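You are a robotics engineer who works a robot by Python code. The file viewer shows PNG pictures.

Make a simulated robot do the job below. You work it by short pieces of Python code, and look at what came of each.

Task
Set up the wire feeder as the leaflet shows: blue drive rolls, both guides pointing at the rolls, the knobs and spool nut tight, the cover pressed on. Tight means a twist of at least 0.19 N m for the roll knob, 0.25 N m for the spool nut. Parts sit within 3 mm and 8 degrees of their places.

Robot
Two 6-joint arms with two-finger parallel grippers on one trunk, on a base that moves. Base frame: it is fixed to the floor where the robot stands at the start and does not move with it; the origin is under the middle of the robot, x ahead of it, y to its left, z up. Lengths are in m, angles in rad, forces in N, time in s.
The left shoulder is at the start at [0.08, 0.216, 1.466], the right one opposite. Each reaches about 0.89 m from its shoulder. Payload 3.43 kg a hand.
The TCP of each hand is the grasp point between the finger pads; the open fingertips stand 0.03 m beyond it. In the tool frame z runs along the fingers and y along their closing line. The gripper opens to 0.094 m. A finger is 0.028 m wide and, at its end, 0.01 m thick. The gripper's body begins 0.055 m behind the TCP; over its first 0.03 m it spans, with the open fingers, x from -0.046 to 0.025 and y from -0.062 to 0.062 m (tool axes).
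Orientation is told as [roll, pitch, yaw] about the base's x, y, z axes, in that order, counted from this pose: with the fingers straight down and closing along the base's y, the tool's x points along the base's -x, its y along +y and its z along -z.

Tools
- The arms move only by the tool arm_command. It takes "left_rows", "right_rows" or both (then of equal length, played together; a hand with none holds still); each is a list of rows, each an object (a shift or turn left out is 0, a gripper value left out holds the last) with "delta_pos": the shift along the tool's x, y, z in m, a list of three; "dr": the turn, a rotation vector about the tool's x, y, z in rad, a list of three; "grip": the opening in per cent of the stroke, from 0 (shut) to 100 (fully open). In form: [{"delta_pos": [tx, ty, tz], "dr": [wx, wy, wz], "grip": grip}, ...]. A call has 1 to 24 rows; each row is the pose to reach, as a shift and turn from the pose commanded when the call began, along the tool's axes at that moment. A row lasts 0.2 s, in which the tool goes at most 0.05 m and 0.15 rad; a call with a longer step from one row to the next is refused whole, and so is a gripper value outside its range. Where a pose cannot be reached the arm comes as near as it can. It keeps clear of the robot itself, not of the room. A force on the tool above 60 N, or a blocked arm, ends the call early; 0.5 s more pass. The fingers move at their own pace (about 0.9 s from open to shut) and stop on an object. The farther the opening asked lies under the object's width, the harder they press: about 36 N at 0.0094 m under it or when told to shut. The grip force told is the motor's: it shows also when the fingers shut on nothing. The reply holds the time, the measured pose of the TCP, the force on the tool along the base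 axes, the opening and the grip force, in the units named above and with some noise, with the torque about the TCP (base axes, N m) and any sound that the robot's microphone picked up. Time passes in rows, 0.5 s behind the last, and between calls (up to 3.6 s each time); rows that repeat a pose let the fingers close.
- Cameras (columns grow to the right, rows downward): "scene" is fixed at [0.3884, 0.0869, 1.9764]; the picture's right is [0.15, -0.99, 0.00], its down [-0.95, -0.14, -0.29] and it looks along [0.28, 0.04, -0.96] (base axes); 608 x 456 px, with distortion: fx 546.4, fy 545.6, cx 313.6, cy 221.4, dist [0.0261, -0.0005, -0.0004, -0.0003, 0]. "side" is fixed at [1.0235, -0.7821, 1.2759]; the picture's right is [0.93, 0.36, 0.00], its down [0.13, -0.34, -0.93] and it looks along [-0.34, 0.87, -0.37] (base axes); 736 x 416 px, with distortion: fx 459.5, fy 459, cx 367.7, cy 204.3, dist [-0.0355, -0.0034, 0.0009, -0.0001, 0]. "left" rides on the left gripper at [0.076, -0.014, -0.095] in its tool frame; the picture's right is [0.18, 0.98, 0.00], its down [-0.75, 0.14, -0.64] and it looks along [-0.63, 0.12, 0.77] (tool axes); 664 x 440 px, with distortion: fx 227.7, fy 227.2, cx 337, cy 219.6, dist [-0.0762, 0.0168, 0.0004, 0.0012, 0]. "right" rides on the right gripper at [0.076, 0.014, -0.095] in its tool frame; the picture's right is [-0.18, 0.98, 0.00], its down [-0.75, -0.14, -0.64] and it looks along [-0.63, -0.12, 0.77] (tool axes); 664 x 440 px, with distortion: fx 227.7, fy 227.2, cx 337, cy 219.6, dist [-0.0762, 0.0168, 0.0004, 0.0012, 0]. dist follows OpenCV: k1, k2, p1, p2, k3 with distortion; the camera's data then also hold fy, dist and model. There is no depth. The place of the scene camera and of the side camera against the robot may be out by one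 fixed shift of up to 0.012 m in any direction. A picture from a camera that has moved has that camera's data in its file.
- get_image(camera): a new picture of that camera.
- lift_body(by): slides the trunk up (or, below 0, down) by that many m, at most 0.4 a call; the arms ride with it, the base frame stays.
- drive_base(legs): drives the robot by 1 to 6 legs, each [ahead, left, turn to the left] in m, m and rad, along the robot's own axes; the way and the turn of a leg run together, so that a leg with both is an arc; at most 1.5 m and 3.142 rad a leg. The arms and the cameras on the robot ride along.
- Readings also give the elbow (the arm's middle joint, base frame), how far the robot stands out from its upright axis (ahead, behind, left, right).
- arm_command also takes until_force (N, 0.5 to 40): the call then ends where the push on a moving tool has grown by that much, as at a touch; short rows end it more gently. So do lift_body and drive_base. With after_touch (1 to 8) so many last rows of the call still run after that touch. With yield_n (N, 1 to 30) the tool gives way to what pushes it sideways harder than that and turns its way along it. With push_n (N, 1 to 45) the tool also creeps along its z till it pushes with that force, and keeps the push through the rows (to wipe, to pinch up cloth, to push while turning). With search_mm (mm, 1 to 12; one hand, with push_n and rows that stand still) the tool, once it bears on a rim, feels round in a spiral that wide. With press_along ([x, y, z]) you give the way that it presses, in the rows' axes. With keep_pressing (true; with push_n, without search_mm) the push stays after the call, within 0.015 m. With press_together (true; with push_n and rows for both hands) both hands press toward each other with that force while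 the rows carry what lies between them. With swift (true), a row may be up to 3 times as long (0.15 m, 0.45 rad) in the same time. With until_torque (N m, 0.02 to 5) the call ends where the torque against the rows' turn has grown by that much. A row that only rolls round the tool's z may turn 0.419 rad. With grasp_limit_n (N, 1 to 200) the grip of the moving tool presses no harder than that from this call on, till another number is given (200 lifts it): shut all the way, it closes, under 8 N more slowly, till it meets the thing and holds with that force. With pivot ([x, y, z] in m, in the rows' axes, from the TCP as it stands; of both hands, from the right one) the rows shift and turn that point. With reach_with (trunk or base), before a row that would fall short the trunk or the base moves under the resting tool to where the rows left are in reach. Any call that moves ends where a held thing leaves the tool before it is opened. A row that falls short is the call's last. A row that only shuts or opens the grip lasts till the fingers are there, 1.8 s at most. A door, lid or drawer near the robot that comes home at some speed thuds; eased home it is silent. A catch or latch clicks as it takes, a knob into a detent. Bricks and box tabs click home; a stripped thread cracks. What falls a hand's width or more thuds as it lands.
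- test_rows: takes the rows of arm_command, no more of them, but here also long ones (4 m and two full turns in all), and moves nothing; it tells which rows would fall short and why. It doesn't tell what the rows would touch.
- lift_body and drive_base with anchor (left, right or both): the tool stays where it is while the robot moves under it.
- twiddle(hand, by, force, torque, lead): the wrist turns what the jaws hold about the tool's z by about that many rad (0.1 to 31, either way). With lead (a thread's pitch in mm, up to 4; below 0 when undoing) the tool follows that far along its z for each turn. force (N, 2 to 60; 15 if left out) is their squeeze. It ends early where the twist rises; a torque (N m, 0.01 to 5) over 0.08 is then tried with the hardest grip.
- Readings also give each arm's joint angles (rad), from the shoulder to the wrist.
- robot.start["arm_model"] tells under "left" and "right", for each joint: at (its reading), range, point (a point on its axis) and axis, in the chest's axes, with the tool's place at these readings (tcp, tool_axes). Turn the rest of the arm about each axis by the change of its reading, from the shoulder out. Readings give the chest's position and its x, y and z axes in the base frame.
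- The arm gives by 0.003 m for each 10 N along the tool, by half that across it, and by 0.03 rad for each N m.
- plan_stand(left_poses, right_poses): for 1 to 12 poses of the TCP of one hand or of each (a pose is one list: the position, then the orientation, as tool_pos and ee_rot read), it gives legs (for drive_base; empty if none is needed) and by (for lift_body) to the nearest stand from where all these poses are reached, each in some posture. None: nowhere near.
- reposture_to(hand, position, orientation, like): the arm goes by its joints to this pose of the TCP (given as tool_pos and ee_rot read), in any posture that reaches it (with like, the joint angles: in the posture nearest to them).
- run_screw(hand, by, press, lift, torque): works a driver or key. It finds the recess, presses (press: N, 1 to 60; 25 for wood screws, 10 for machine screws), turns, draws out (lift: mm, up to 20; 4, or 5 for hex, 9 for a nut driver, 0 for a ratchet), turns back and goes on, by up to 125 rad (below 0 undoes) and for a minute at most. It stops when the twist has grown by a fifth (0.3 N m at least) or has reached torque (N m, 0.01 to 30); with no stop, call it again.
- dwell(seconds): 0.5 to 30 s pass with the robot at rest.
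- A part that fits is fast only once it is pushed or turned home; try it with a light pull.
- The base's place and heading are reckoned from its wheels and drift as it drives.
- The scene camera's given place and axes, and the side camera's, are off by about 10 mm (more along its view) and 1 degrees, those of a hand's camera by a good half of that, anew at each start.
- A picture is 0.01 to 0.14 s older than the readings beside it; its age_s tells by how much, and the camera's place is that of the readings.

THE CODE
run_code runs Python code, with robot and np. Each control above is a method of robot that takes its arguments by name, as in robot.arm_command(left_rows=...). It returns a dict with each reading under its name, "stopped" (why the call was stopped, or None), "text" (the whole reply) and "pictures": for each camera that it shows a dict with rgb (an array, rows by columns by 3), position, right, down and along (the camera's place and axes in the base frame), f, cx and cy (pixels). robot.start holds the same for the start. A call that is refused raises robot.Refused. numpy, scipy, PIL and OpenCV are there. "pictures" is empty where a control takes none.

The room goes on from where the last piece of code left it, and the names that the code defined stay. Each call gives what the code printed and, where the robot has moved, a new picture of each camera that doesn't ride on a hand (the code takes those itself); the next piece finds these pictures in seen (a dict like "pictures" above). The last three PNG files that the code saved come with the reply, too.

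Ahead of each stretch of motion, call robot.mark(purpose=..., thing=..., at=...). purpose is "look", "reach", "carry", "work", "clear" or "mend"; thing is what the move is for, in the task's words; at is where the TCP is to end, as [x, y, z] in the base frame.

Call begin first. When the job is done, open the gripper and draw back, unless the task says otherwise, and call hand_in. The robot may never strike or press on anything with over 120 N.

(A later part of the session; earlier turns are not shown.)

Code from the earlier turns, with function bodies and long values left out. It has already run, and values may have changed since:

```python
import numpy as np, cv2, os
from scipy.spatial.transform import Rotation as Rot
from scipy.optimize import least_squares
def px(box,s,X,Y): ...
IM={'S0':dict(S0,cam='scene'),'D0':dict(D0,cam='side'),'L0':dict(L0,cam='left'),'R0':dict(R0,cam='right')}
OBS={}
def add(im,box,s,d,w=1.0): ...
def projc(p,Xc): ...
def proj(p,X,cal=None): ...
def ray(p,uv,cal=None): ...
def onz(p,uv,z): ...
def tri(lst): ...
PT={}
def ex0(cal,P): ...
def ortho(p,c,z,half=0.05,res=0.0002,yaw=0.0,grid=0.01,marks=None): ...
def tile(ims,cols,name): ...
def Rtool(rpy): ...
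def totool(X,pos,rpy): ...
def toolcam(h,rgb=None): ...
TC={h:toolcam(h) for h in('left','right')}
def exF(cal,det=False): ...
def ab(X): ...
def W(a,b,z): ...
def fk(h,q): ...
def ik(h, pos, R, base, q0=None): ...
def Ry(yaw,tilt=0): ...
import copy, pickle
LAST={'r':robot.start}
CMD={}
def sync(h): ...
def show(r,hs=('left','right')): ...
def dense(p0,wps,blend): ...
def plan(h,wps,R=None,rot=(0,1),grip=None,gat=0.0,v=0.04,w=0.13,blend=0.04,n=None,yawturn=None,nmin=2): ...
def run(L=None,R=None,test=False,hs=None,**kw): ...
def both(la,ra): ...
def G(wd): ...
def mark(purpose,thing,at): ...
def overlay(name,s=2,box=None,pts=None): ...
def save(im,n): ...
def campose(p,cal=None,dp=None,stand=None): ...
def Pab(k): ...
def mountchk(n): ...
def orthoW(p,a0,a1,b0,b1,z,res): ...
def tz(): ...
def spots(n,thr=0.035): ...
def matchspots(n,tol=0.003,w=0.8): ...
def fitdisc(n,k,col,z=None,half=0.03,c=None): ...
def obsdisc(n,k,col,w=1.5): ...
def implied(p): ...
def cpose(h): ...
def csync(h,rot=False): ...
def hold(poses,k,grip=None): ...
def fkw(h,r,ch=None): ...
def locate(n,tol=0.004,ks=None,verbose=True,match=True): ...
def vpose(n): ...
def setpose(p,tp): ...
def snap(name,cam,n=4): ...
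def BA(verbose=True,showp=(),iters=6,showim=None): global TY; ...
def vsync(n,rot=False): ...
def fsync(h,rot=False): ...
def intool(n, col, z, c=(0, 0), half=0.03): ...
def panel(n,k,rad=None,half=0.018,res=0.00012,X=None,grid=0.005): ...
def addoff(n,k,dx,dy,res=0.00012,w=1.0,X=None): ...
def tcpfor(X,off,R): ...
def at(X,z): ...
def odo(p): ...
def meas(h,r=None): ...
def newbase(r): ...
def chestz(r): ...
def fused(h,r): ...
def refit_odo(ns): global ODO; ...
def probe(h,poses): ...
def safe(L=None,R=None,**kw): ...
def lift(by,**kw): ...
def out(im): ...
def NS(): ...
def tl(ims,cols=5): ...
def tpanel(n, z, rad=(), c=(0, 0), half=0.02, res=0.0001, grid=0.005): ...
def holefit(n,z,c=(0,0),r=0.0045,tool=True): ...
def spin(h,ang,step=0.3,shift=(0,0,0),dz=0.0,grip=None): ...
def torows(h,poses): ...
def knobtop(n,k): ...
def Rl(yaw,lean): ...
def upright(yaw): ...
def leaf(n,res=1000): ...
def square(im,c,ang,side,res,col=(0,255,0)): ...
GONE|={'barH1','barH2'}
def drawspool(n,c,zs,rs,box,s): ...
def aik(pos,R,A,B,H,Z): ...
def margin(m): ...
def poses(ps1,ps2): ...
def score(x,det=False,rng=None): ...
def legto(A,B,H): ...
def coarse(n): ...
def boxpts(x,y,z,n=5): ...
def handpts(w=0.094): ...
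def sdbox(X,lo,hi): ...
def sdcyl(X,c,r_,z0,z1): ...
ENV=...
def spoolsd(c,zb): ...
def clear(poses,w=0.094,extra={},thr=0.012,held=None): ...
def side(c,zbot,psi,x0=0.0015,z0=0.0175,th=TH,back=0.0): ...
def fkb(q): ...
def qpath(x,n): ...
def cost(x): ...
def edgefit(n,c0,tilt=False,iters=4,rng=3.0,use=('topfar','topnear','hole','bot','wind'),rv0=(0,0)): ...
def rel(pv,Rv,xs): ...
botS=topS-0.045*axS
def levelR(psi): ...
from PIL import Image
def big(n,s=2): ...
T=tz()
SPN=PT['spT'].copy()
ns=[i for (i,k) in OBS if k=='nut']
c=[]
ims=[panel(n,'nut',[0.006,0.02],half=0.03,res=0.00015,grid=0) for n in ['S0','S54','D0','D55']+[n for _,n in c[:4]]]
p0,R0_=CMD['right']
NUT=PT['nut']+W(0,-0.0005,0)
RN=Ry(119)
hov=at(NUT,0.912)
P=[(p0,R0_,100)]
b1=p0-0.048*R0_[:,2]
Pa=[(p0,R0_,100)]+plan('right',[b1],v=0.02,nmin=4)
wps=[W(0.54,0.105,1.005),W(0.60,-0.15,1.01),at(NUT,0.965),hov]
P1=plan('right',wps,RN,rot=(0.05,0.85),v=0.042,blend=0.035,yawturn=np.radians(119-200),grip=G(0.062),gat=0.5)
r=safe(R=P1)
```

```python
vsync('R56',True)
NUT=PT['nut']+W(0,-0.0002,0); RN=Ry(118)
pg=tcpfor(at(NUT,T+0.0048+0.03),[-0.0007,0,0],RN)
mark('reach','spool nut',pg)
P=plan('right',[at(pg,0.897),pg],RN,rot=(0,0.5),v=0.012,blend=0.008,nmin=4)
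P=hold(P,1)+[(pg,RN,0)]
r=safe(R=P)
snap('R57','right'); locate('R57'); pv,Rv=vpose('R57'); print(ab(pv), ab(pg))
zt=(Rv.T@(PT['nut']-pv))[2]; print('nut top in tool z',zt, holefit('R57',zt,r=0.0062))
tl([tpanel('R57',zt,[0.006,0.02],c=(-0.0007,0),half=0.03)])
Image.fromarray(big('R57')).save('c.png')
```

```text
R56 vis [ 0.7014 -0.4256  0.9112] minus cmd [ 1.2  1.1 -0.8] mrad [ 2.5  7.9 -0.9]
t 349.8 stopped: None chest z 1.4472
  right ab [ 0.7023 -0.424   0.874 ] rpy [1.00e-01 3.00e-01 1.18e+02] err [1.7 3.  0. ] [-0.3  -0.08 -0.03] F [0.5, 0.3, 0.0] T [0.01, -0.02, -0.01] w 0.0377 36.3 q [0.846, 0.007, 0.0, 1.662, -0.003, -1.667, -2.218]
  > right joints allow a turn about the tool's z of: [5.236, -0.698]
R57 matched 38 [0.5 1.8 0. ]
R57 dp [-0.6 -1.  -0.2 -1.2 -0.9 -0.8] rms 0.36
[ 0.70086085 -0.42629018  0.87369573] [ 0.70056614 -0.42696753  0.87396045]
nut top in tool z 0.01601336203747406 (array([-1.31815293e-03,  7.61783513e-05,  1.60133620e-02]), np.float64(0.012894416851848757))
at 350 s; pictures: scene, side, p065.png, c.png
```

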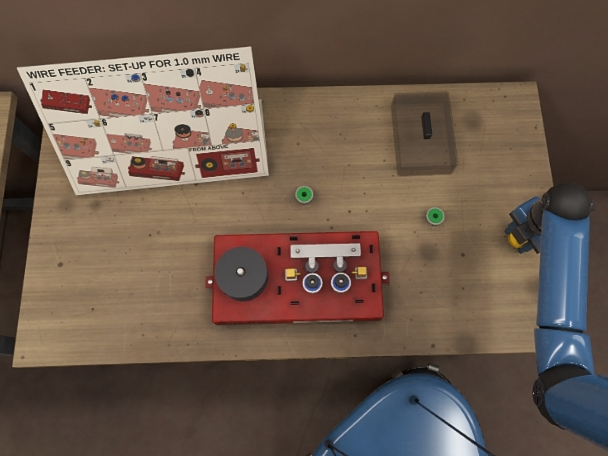

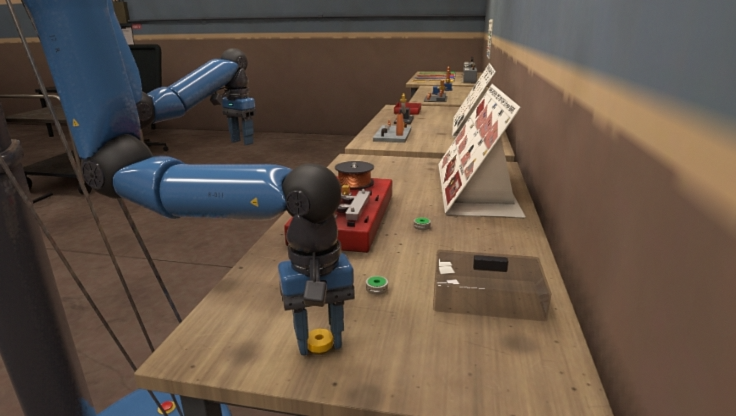

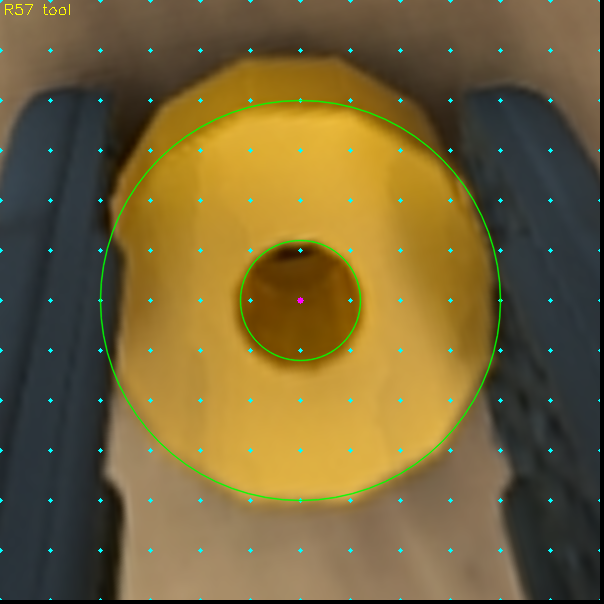

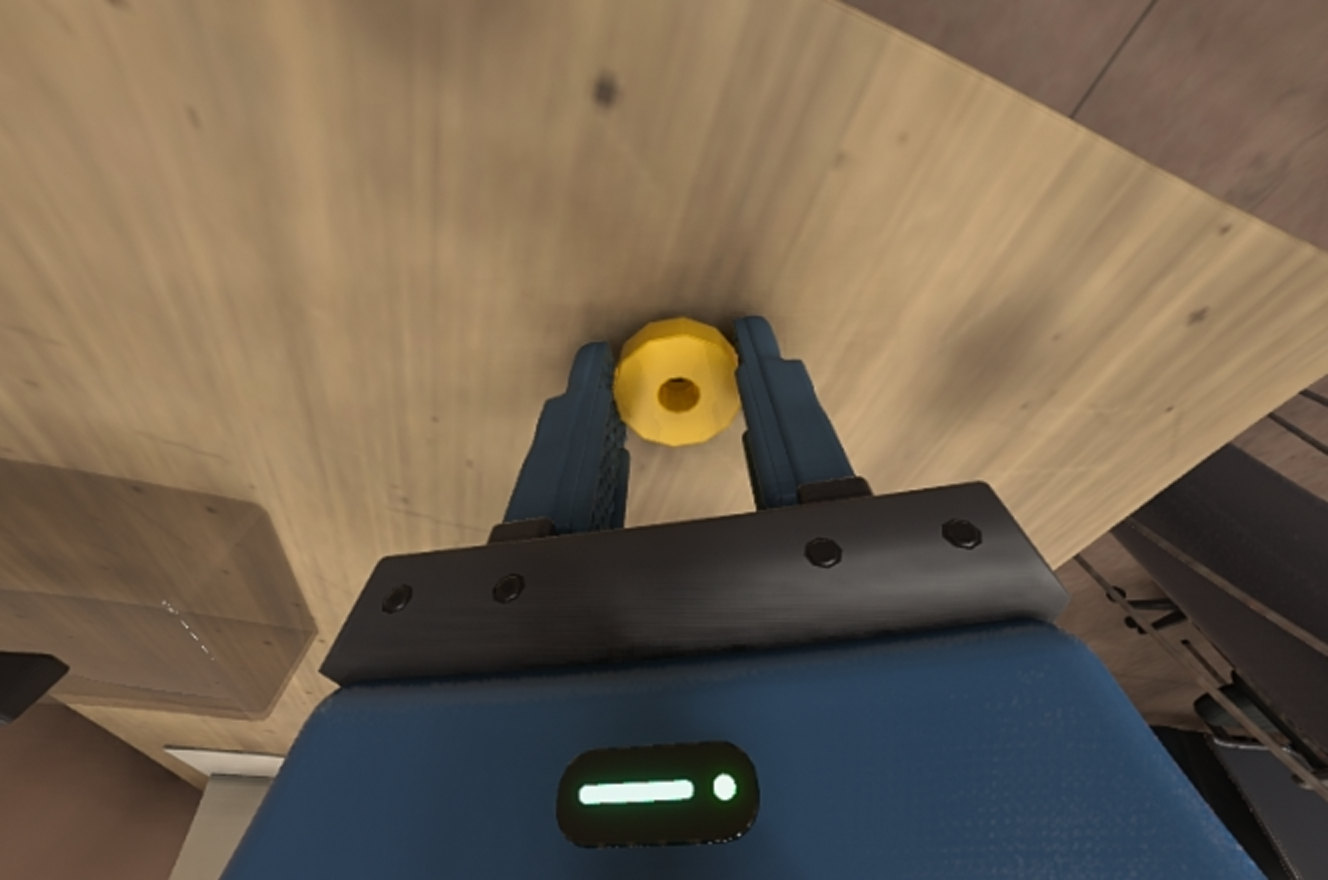

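```python
def modelfit(p,curves,x0,free,xs,iters=4,rng=3.0,thr=5,prior=None):
    img=p['rgb'].astype(np.float32); x=np.array(x0,float); xs=np.array(xs,float)
    for it in range(iters):
        X,Tg=curves(x); uv=proj(p,X); tg=proj(p,X+1e-4*Tg)-uv; nr=np.c_[tg[:,1],-tg[:,0]]; nr/=np.linalg.norm(nr,axis=1)[:,None]
        R_=rng if it<2 else 1.5; s=np.arange(-R_,R_+.01,0.1); S_=(uv[:,None]+s[None,:,None]*nr[:,None]).astype(np.float32)
        smp=lambda o: cv2.remap(img,(S_[...,0]+o*nr[:,:1]).astype(np.float32),(S_[...,1]+o*nr[:,1:]).astype(np.float32),cv2.INTER_CUBIC)
        gm=np.linalg.norm(smp(0.6)-smp(-0.6),axis=2); j=gm.argmax(1); ok=(gm.max(1)>thr)&(j>0)&(j<len(s)-1); tgt=uv+s[j][:,None]*nr
        def f(y):
            z=x.copy(); z[free]=y; return ((proj(p,curves(z)[0])-tgt)*nr).sum(1)[ok]
        sol=least_squares(f,x[free],loss='cauchy',f_scale=0.3,x_scale=xs[free]); x[free]=sol.x
    return x,ok.sum(),np.median(np.abs(sol.fun)).round(2)
def nutcurves(x,top=(-2,-1,0,1,2,4,5,6,7,8),bot=(-1,0,1)):
    # in tool frame: x = cx,cy,cz(top),rx,ry,yaw,apothem,height,hole r
    Rn=Rot.from_rotvec([x[3],x[4],0]).as_matrix()@Rot.from_euler('z',x[5]).as_matrix(); X=[];Tg=[]
    for ks,z in((top,0),(bot,x[7])):
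        for k in ks:
            n_=np.array([np.cos(k*np.pi/6),np.sin(k*np.pi/6),0]); t_=np.array([-n_[1],n_[0],0])
            for s in np.linspace(-0.0035,0.0035,6): X.append(n_*x[6]+t_*s+[0,0,z]); Tg.append(t_)
    for a in np.radians(np.arange(0,360,15)): X.append(x[8]*np.array([np.cos(a),np.sin(a),0])); Tg.append([-np.sin(a),np.cos(a),0])
    return np.array(X)@Rn.T+x[:3],np.array(Tg)@Rn.T
tp=lambda n: dict(TC[IM[n]['cam']],rgb=IM[n]['rgb'])
xs_=[1e-3]*3+[0.02]*3+[1e-3]*3
pv6,Rv6=vpose('R56'); c6=Rv6.T@(PT['nut']-pv6); rv6=Rot.from_matrix(Rv6.T@Ry(118)).as_rotvec()
x6,n_,m_=modelfit(tp('R56'),nutcurves,np.r_[c6,rv6,0.0193,0.014,0.0062],[0,1,5,6,7,8],xs_); print(x6.round(4),n_,m_)
x6b,n_,m_=modelfit(tp('R56'),nutcurves,x6,[0,1,2,3,4,5],xs_); print('free',x6b.round(4),n_,m_)
x7,n_,m_=modelfit(tp('R57'),nutcurves,np.r_[-0.0013,0,0.016,0,0,0,x6[6:]],[0,1,2,3,4,5],xs_); print('R57',x7.round(4),np.degrees(x7[3:6]).round(2),n_,m_)
x7b,n_,m_=modelfit(tp('R57'),nutcurves,np.r_[-0.0013,0,0.016,0,0,0,x6[6:]],[0,1,2,5],xs_); print('R57 level',x7b.round(4),n_,m_)
im=cv2.resize(IM['R57']['rgb'][145:235,295:385],None,fx=10,fy=10,interpolation=cv2.INTER_CUBIC)
for u in proj(tp('R57'),nutcurves(x7)[0]): cv2.circle(im,tuple(int(v) for v in ((u-[295,145]+0.5)*10-0.5).round()),2,(255,0,255),-1)
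out(im)
```

```text
[0.0003 0.0011 0.0535 0.0047 0.0068 0.0083 0.0192 0.0122 0.0063] 102 0.1
free [0.0003 0.0011 0.0535 0.0097 0.0061 0.0056 0.0192 0.0122 0.0063] 101 0.1
R57 [-0.001   0.0001  0.0158  0.009  -0.0136 -0.0119  0.0192  0.0122  0.0063] [ 0.52 -0.78 -0.68] 98 0.18
R57 level [-0.0009  0.0001  0.0154  0.      0.     -0.0129  0.0192  0.0122  0.0063] 98 0.21
at 350 s; pictures: p066.png
```

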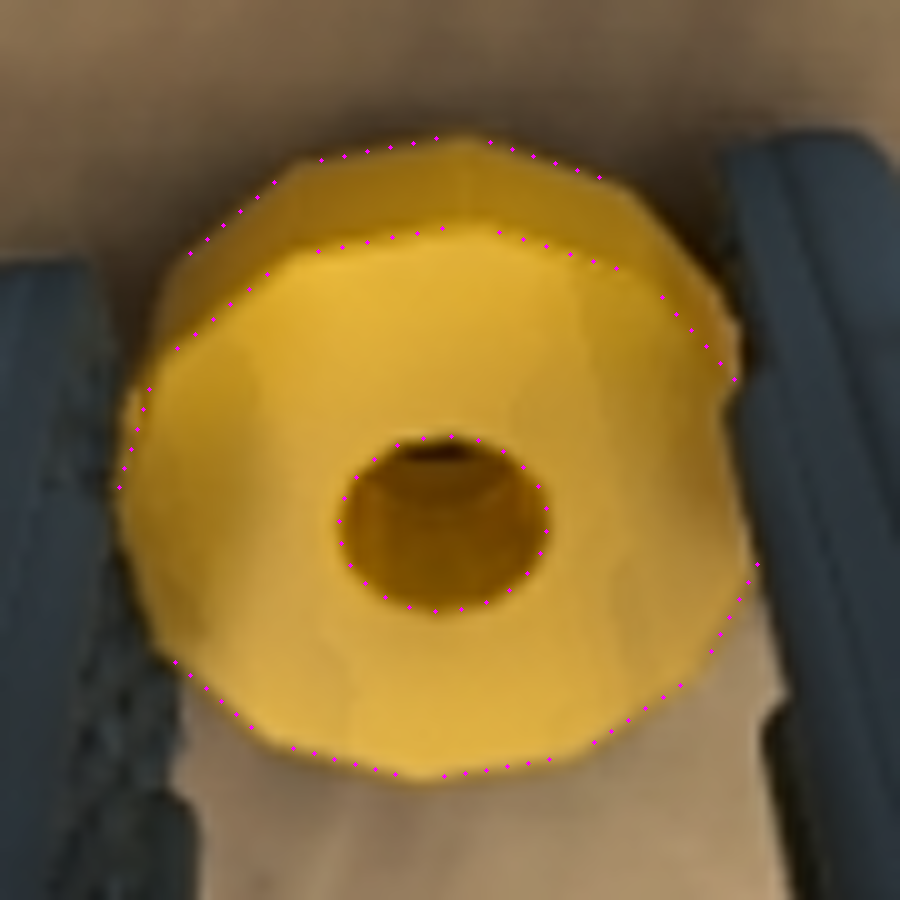

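```python
vsync('R57',True)
botN=np.array([-0.0010,0.0001,0.0342]); RN2=Ry(140)
ENV.pop('nut',None); GONE.add('nut') if isinstance(GONE,set) else GONE.append('nut')
ph=tcpfor(at(SPN,SPN[2]+0.009),botN,RN2)
p0=CMD['right'][0]
wps=[at(p0,0.93),W(0.71,-0.16,0.975),W(0.67,0.06,1.0),at(ph,1.0),ph]
P=plan('right',wps,RN2,rot=(0.1,0.9),v=0.04,blend=0.04)
heldN=np.array([[0.02*np.cos(a),0.02*np.sin(a),0.0342] for a in np.linspace(0,6.28,13)])
print(len(P),clear(P[1:],w=0.038,extra={'spool':spoolsd(SPN,0.8904)},thr=0.02,held=heldN))
mark('carry','spool nut',ph)
r=safe(R=P)
snap('R58','right'); locate('R58'); snap('S58','scene'); snap('D58','side')
pv,Rv=vpose('R58'); x8,n_,m_=modelfit(tp('R58'),nutcurves,x7,[0,1,2,3,4,5],xs_); print('nut in tool',x8.round(4),n_,m_)
print('nut bottom',ab(pv+Rv@botN).round(4),'tip',ab(SPN).round(4),'tool z',Rv[:,2].round(4))
out(overlay('R58',2,pts=NS()))
out(overlay('D58',8,(300,120,420,200),pts={'spT':PT['spT'],'nutb':pv+Rv@botN}))
```

```text
R57 vis [ 0.7009 -0.4263  0.8737] minus cmd [ 0.3  0.7 -0.3] mrad [-4.7 -2.9 -1.3]
19 {('held', 'spindle'): (0.0142, 17), ('tips', 'spindle'): (0.0172, 17), ('held', 'spool'): (0.0184, 17)}
t 354.1 stopped: None chest z 1.4472
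  right ab [0.6244 0.1541 0.9905] rpy [-2.000e-01 -1.000e-01  1.402e+02] err [-1.1  2.8  2.5] [ 0.26 -0.02  0.2 ] F [0.3, -0.2, 0.5] T [0.02, 0.03, 0.02] w 0.0377 35.7 q [-0.393, 0.733, 0.0, 0.932, 0.0, -1.662, -1.363]
  > right joints allow a turn about the tool's z of: [4.363, -1.571]
R58 matched 38 [-0.4  2.6  0. ]
R58 dp [ 0.4 -1.4 -0.2 -1.7  0.1 -0.3] rms 0.11
nut in tool [-0.0011  0.      0.0161 -0.0038 -0.0312  0.0036  0.0192  0.0122  0.0063] 101 0.2
nut bottom [0.6237 0.1518 0.9559] tip [0.6246 0.1519 0.9448] tool z [ 9.0e-04  1.6e-03 -1.0e+00]
at 354 s; pictures: scene, side, p067.png, p068.png
```

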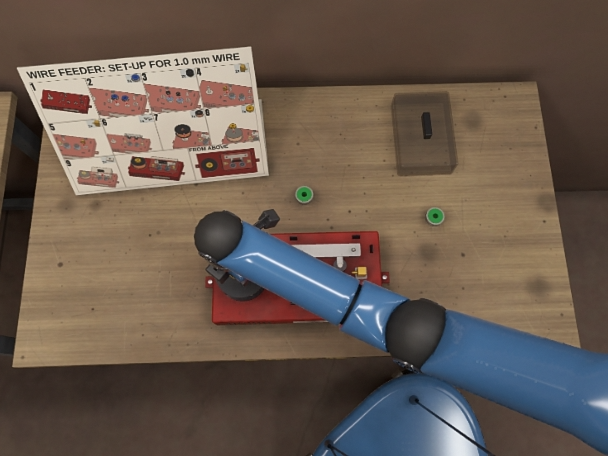

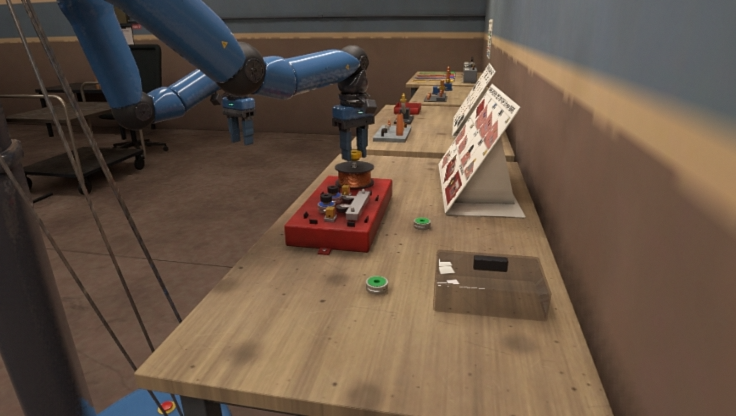

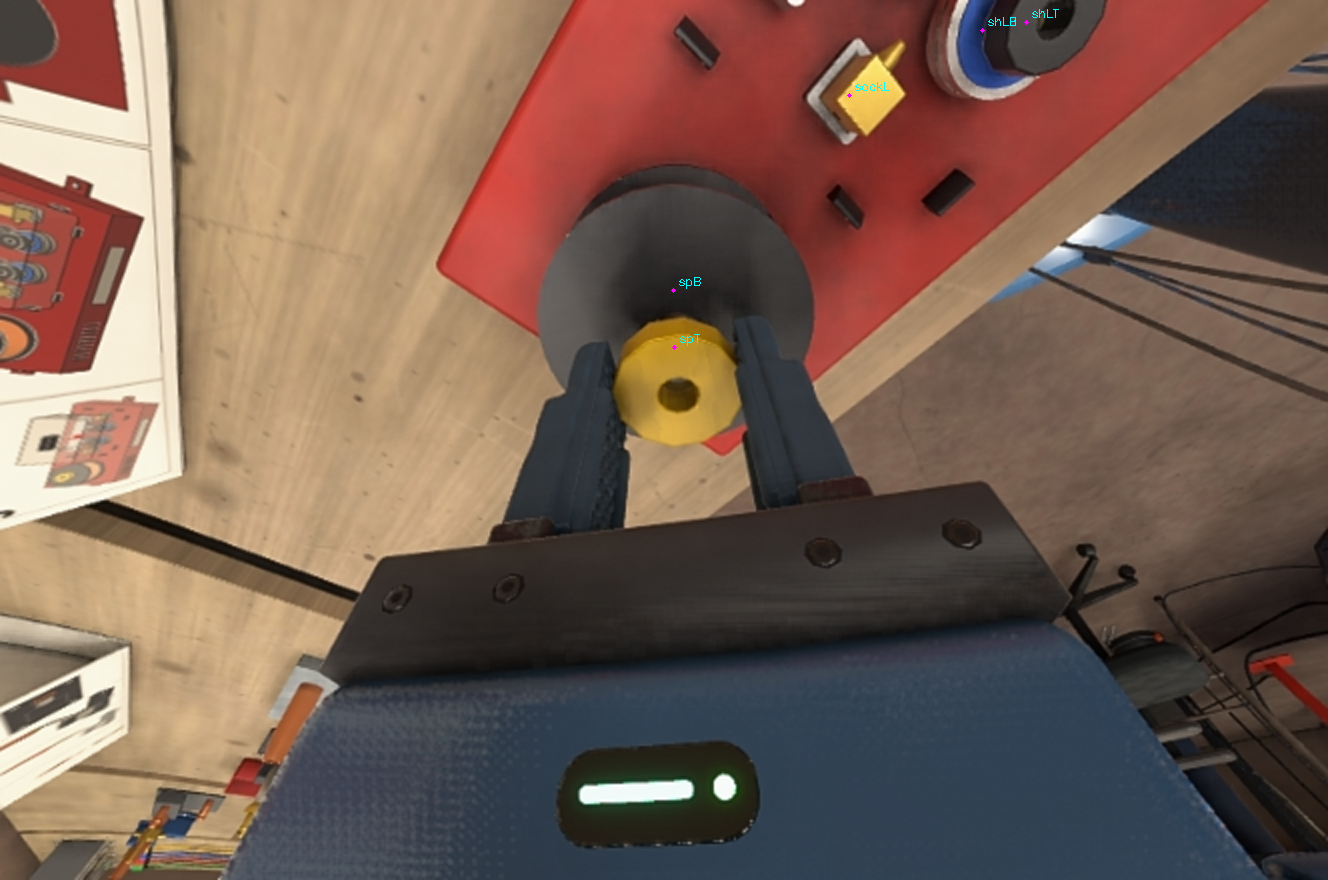

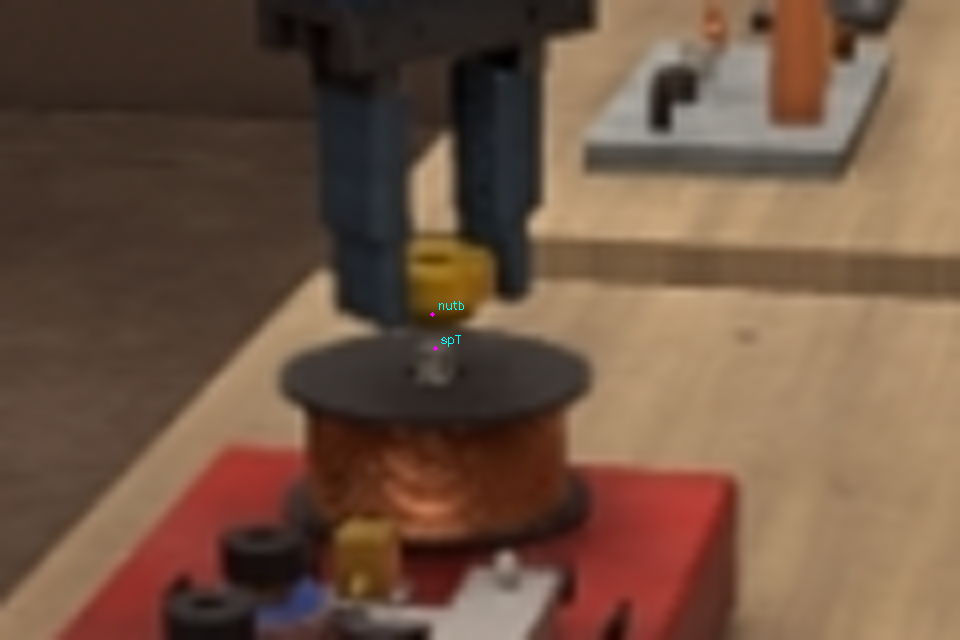

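```python
x=edgefit('R58',at(SPN,0.8904),use=('topnear','bot'))
vsync('R58',True)
p1=tcpfor(at(SPN,SPN[2]+0.004),botN,RN2); p2=tcpfor(at(SPN,SPN[2]-0.007),botN,RN2)
P=plan('right',[p1],RN2,v=0.004,nmin=2)+[(p1+(p2-p1)*(i+1)/7,RN2,None) for i in range(7)]
mark('carry','spool nut',p2)
r=safe(R=P,until_force=4)
snap('R59','right'); locate('R59'); snap('D59','side')
pv,Rv=vpose('R59'); x9,n_,m_=modelfit(tp('R59'),nutcurves,x7,[0,1,2,3,4,5],xs_); print('nut in tool',x9.round(4),n_,m_)
print('nut bottom',ab(pv+Rv@botN).round(4),'tip',ab(SPN).round(4),'tool z',Rv[:,2].round(4))
out(overlay('R59',6,(270,120,410,240),pts={}))
out(overlay('D59',8,(300,120,420,200),pts={'spT':PT['spT'],'nutb':pv+Rv@botN}))
```

```text
R58 spool bottom centre [0.6245 0.1511 0.8925] tilt deg [0. 0.] n 48 med 0.2
R58 vis [0.6245 0.1512 0.9901] minus cmd [-0.9 -0.1  2.2] mrad [ 1.6 -0.9  0.5]
t 356.2 stopped: stopped in row 8 (right hand): the force on the tool changed by as much as was asked; the commanded pose now lies on the row's line, as far along as the tool got chest z 1.4464
  right ab [0.6241 0.1529 0.9781] rpy [ -0.2  -0.2 140.2] err [-1.3  1.6  6.1] [0.31 0.08 0.2 ] F [-0.8, 2.7, -1.9] T [0.03, 0.03, 0.02] w 0.0377 35.7 q [-0.391, 0.731, 0.0, 0.899, 0.002, -1.627, -1.367]
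  > right joints allow a turn about the tool's z of: [4.363, -1.571]
  > stopped in row 8 (right hand): the force on the tool changed by as much as was asked; the commanded pose now lies on the row's line, as far along as the tool got
R59 matched 35 [-1.4  0.1  0. ]
R59 dp [ 1.  -0.6  0.9 -1.  -0.6 -0.9] rms 0.12
nut in tool [-0.0012 -0.      0.0162 -0.0019 -0.0254 -0.0087  0.0192  0.0122  0.0063] 101 0.18
nut bottom [0.6246 0.1515 0.9448] tip [0.6246 0.1519 0.9448] tool z [-2.0e-04  3.1e-03 -1.0e+00]
at 356 s; pictures: scene, side, p069.png, p070.png
```

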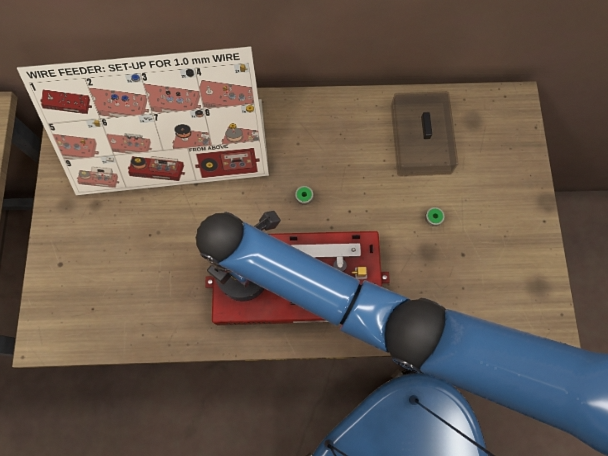

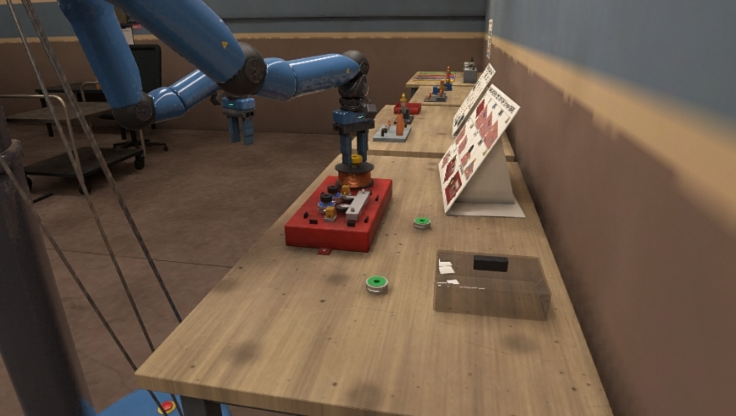

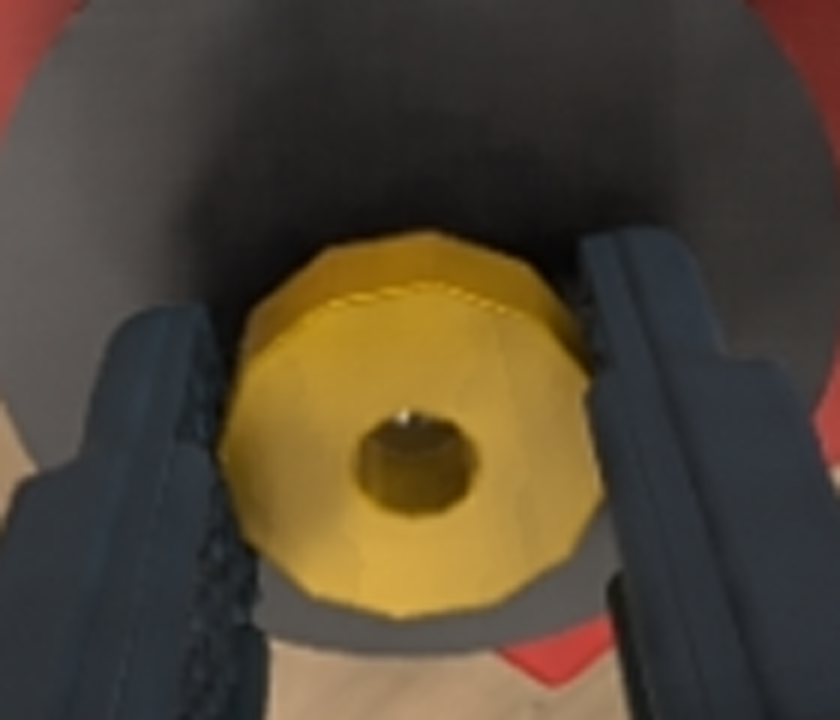

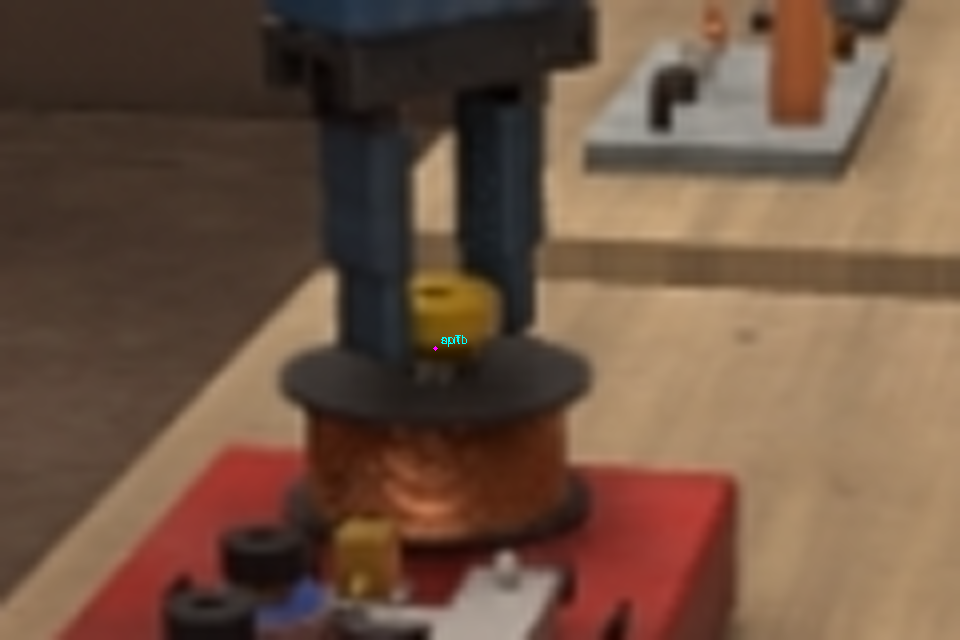

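```python
vsync('R59',True)
z_a=vpose('R59')[0][2]; F_a=r['right_contact_force']
mark('work','spool nut',CMD['right'][0]+[0,0,-0.001])
P=spin('right',3.6,shift=(-0.0001,0.0003,0))
r=safe(R=P,push_n=4)
fsync('right',True)
snap('R60','right'); locate('R60'); snap('D60','side')
pv,Rv=vpose('R60'); x10,n_,m_=modelfit(tp('R60'),nutcurves,x7,[0,1,2,3,4,5],xs_); print('nut in tool',x10.round(4),n_,m_)
print('nut bottom',ab(pv+Rv@botN).round(4),'dz',pv[2]-z_a,'tool z',Rv[:,2].round(4))
out(overlay('R60',2,pts={}))
out(overlay('D60',8,(300,120,420,200),pts={'spT':PT['spT']}))
```

```text
R59 vis [0.6254 0.1508 0.979 ] minus cmd [ 0.  -0.5  7. ] mrad [3.1 0.2 1.4]
t 359.1 stopped: None chest z 1.4465
  right ab [0.6236 0.1551 0.9781] rpy [ -0.1   0.1 -66.1] err [-1.8  4.  -0.9] [-0.19  0.11  0.12] F [-2.0, 5.0, 2.4] T [0.03, 0.07, 0.01] w 0.0377 35.5 q [-0.393, 0.74, 0.0, 0.883, 0.002, -1.623, 2.234]
  > right joints allow a turn about the tool's z of: [0.698, -5.236]
R60 matched 19 [-0.2  1.2  0. ]
R60 dp [ 0.5 -0.6 -0.9 -2.5 -0.5 -0.2] rms 0.11
nut in tool [-0.0011 -0.      0.0162 -0.0011 -0.0293 -0.0095  0.0192  0.0122  0.0063] 102 0.12
nut bottom [0.625  0.1517 0.9435] dz -0.0012996892061354348 tool z [-0.0013 -0.002  -1.    ]
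at 359 s; pictures: scene, side, p071.png, p072.png
```

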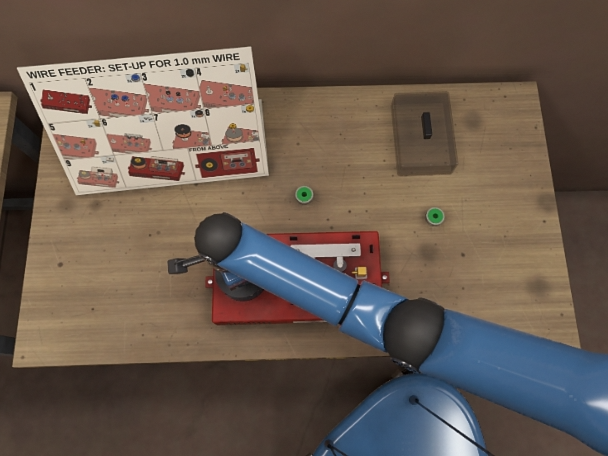

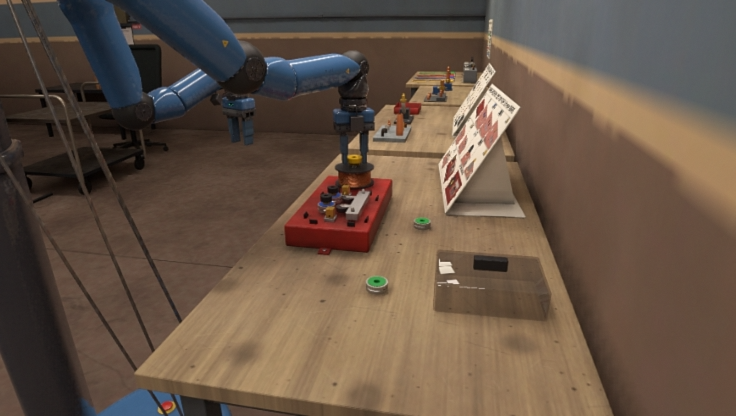

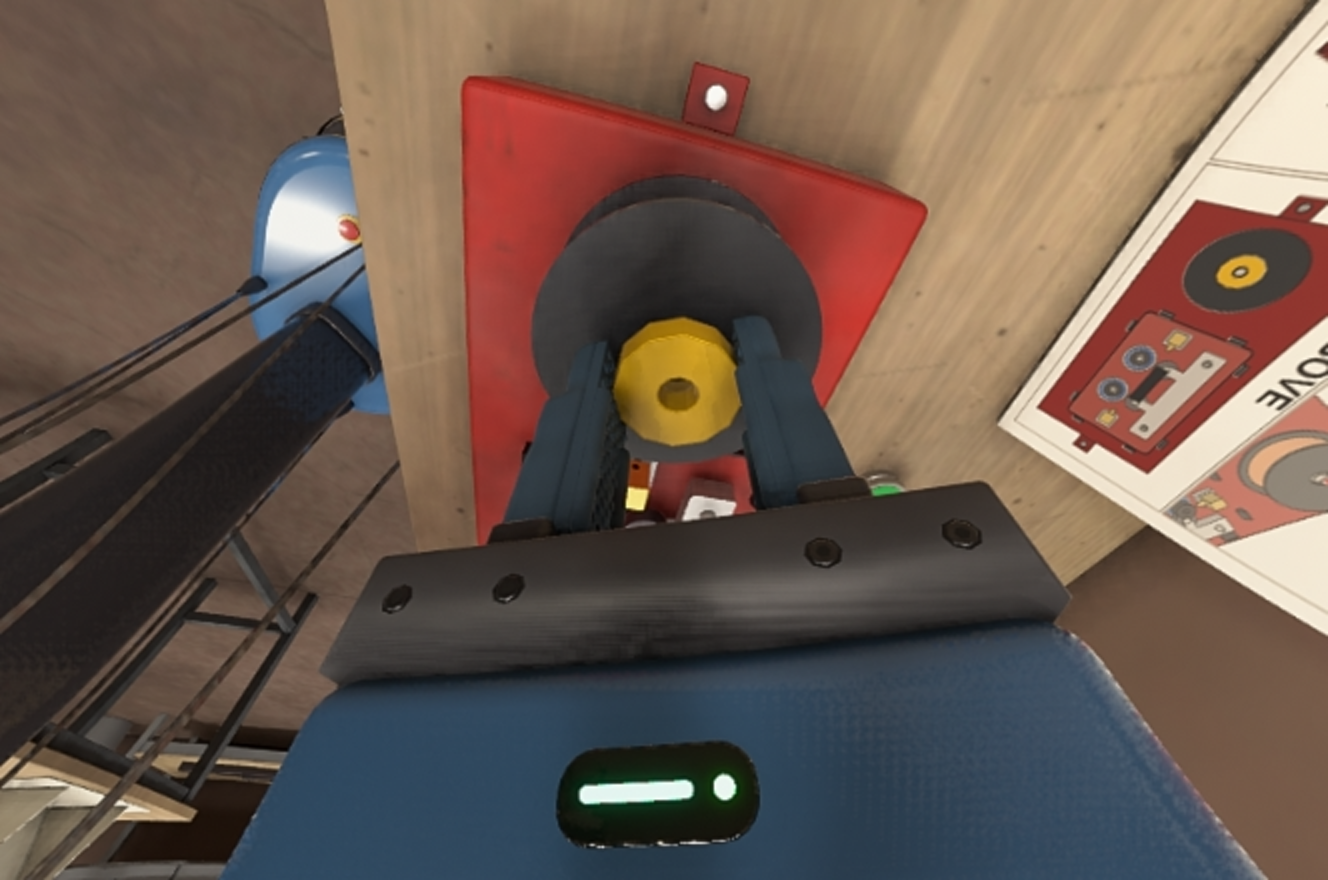

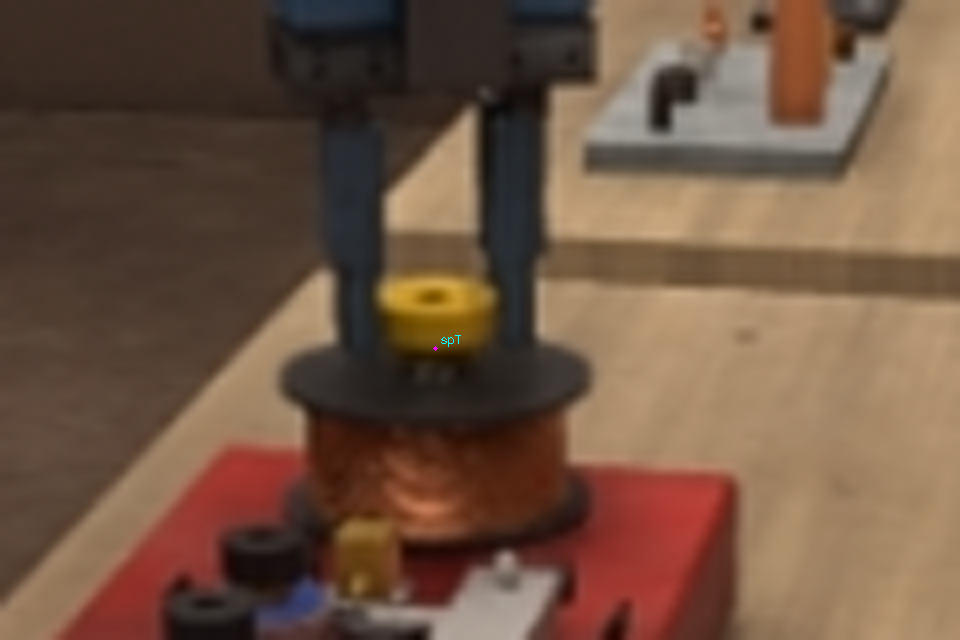

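```python
mark('work','spool nut',CMD['right'][0]+[0,0,-0.008])
r=robot.twiddle(hand='right',by=31,force=15,torque=0.33,lead=1.75)
LAST['r']=r; fsync('right',True); show(r,['right'])
snap('R61','right'); snap('D61','side')
try:
    locate('R61'); pv,Rv=vpose('R61'); print(ab(pv))
except Exception as e: print(e)
out(overlay('R61',2,pts={}))
out(overlay('D61',8,(300,120,420,200),pts={'spT':PT['spT']}))
```

```text
t 419.1 stopped: None chest z 1.4464
  right ab [0.6241 0.1532 0.9736] rpy [  0.1  -0.1 -86.3] err [-0.   0.8  0.1] [-0.04 -0.01  0.03] F [0.0, -0.2, -0.6] T [-0.01, 0.0, -0.04] w 0.0581 0.0 q [-0.394, 0.738, 0.0, 0.871, -0.002, -1.609, 2.588]
  > fingers rolled: 16.057
  > strokes: 6
R61 matched 32 [-0.7  1.6 -0. ]
R61 dp [ 0.6 -1.2  0.2 -0.2 -0.2 -1.4] rms 0.33
[0.62445358 0.15112625 0.97367422]
at 419 s; pictures: scene, side, p073.png, p074.png
```

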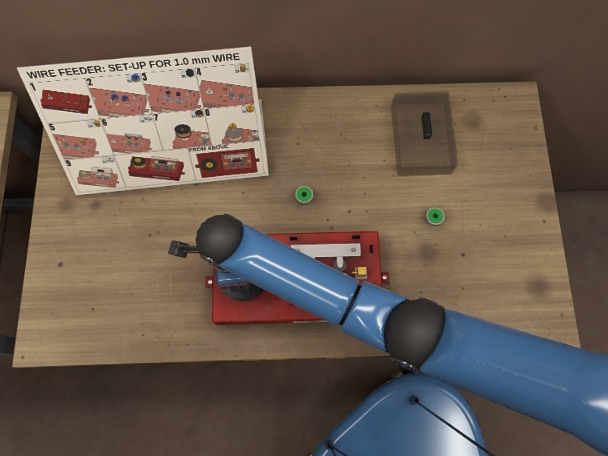

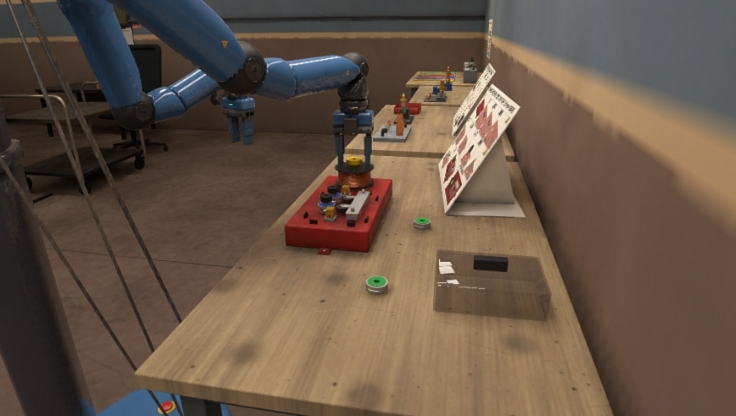

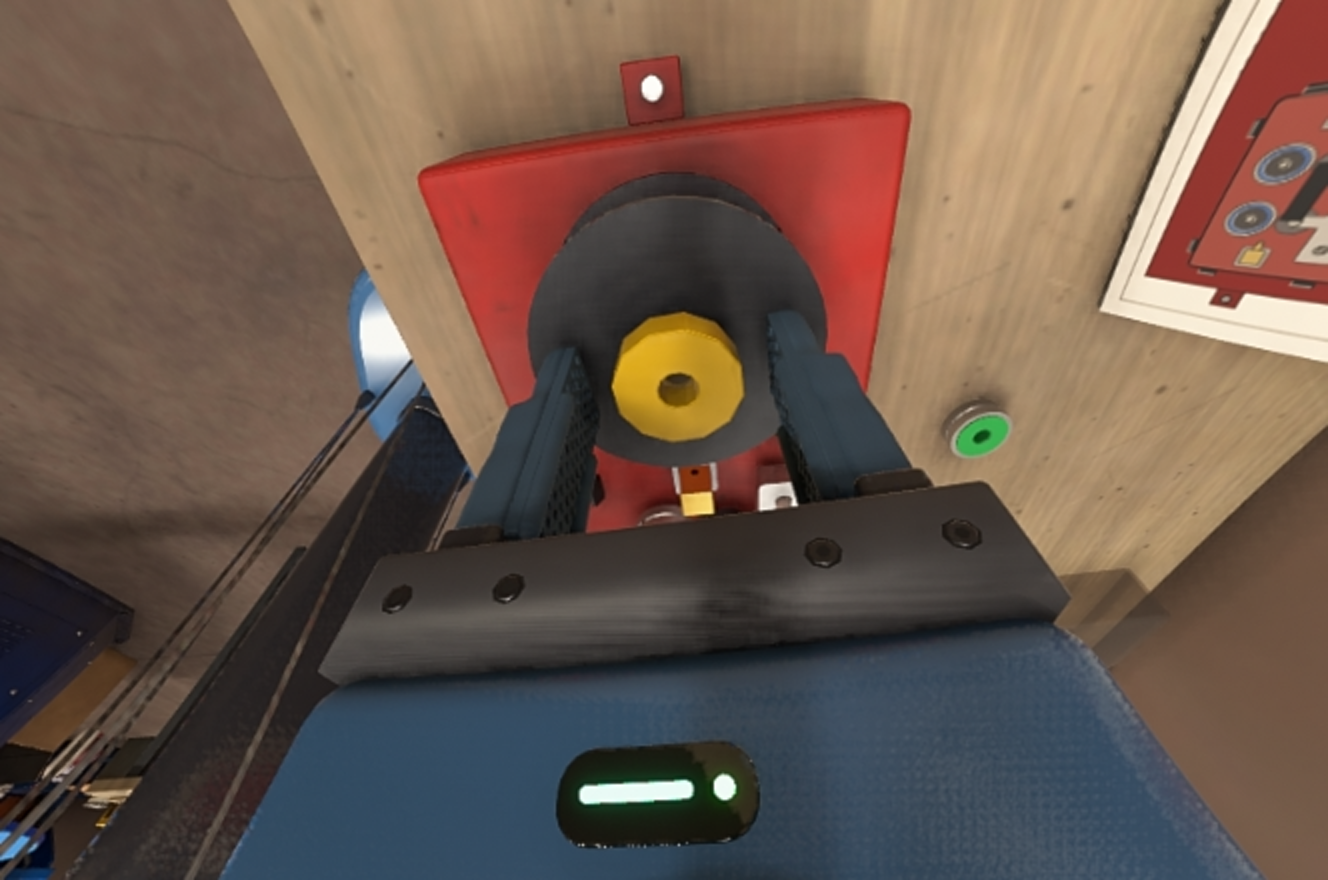

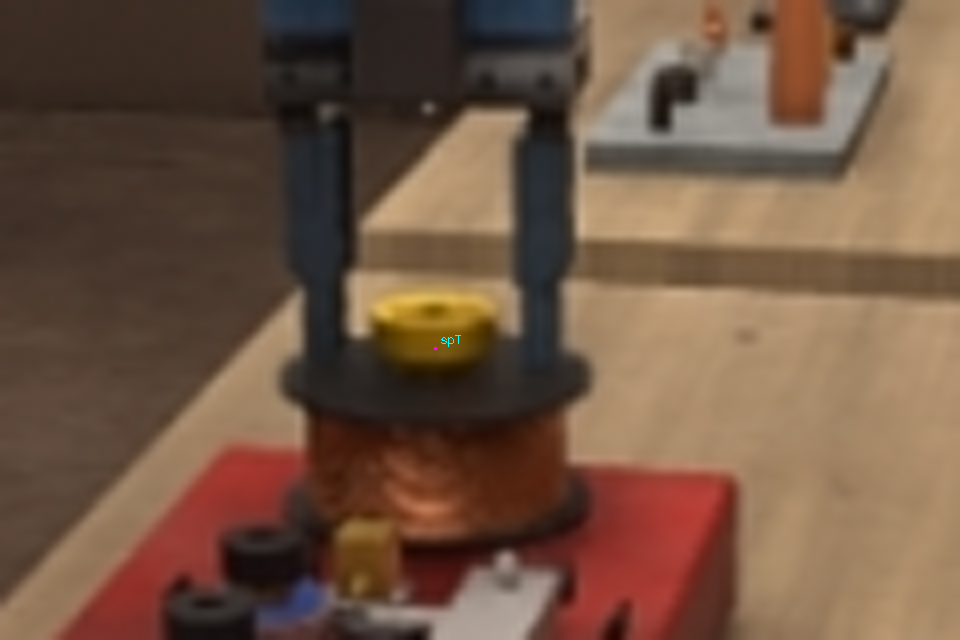

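```python
print(r['text'][-300:])
best=None
for yw in np.radians([-10,0,10]):
    x11,n_,m_=modelfit(tp('R61'),nutcurves,np.r_[-0.0008,0,0.0185,0,0,yw,x7[6:]],[0,1,2,5],xs_); print(x11.round(4),n_,m_)
    if best is None or m_<best[0]: best=(m_,x11)
x11=best[1]
pv,Rv=vpose('R61'); top=pv+Rv@x11[:3]
p6,R6=vpose('R60'); x10l,_,_=modelfit(tp('R60'),nutcurves,np.r_[x7[:3],0,0,x7[5:]],[0,1,2,5],xs_); top0=p6+R6@x10l[:3]
print('nut top',ab(top).round(4),'before',ab(top0).round(4),'pitch',(top0[2]-top[2])/16.057*2*np.pi)
x=edgefit('R61',at(SPN,0.8904),use=('topnear','bot','topfar'))
```

```text
59]
trunk travel left (down, up): [-0.778, 0.062]
robot x, y, heading: [0.1873, -0.2252, 0.842]
stands out: [0.708, 0.397, 0.426, 0.368]
chest position: [0.1856, -0.2252, 1.4464]
chest axes: [[0.6653, 0.7466, -0.0002], [-0.7466, 0.6653, -0.0002], [0.0, 0.0003, 1.0]]
fingers rolled: 16.057
strokes: 6
[ 0.0008  0.0003  0.0154  0.      0.     -0.0056  0.0192  0.0122  0.0063] 102 0.21
[ 0.0008  0.0003  0.0154  0.      0.     -0.0049  0.0192  0.0122  0.0063] 102 0.2
[ 0.0008  0.0003  0.0154  0.      0.     -0.0098  0.0192  0.0122  0.0063] 102 0.22
nut top [0.6247 0.1519 0.9582] before [0.6249 0.1518 0.9623] pitch 0.0015782857461247254
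R61 spool bottom centre [0.6249 0.1509 0.8918] tilt deg [0. 0.] n 91 med 0.2
at 419 s; pictures: none, as the robot has not moved
```

```python
vsync('R61',True)
p0,R0_=CMD['right']
pc=p0+R0_@np.array([x11[0]+0.0007,x11[1],0])*0.85
mark('work','spool nut',pc+[0,0,-0.004])
r=safe(R=[(pc,R0_,None)])
r=robot.twiddle(hand='right',by=31,force=15,torque=0.33,lead=1.75)
LAST['r']=r; fsync('right',True); show(r,['right'])
snap('R62','right'); snap('D62','side')
try:
    locate('R62'); pv,Rv=vpose('R62'); print(ab(pv))
except Exception as e: print(e)
out(overlay('R62',2,pts={}))
out(overlay('D62',8,(300,120,420,200),pts={'spT':PT['spT']}))
```

```text
R61 vis [0.6245 0.1511 0.9737] minus cmd [ 0.3 -1.3  0.2] mrad [-0.2 -0.2 -1.4]
t 419.5 stopped: None chest z 1.4464
  right ab [0.6248 0.1554 0.9733] rpy [  0.1  -0.1 -86.3] err [ 0.3  2.9 -0.4] [-0.03 -0.    0.11] F [0.1, -0.2, -0.3] T [0.03, 0.03, 0.01] w 0.0581 0.1 q [-0.394, 0.744, 0.0, 0.859, -0.002, -1.604, 2.59]
  > right joints allow a turn about the tool's z of: [0.349, -5.585]
t 456.7 stopped: the twist at the wrist rose to the torque asked for chest z 1.4464
  right ab [0.6253 0.1554 0.9708] rpy [ -0.2   0.3 -26.1] err [ 0.3  1.9 -0.1] [-0.08  0.08  0.02] F [-0.2, 0.2, -0.2] T [0.0, -0.01, -0.01] w 0.0579 0.1 q [-0.391, 0.744, 0.0, 0.852, 0.005, -1.597, 1.534]
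  > fingers rolled: 5.794
  > strokes: 4
  > stopped: the twist at the wrist rose to the torque asked for
R62 matched 24 [-0.4  1.4 -0. ]
R62 dp [ 0.4 -1.2 -0.2 -0.6 -0.3 -0.2] rms 0.21
[0.62517606 0.15214303 0.97069406]
at 457 s; pictures: scene, side, p075.png, p076.png
```

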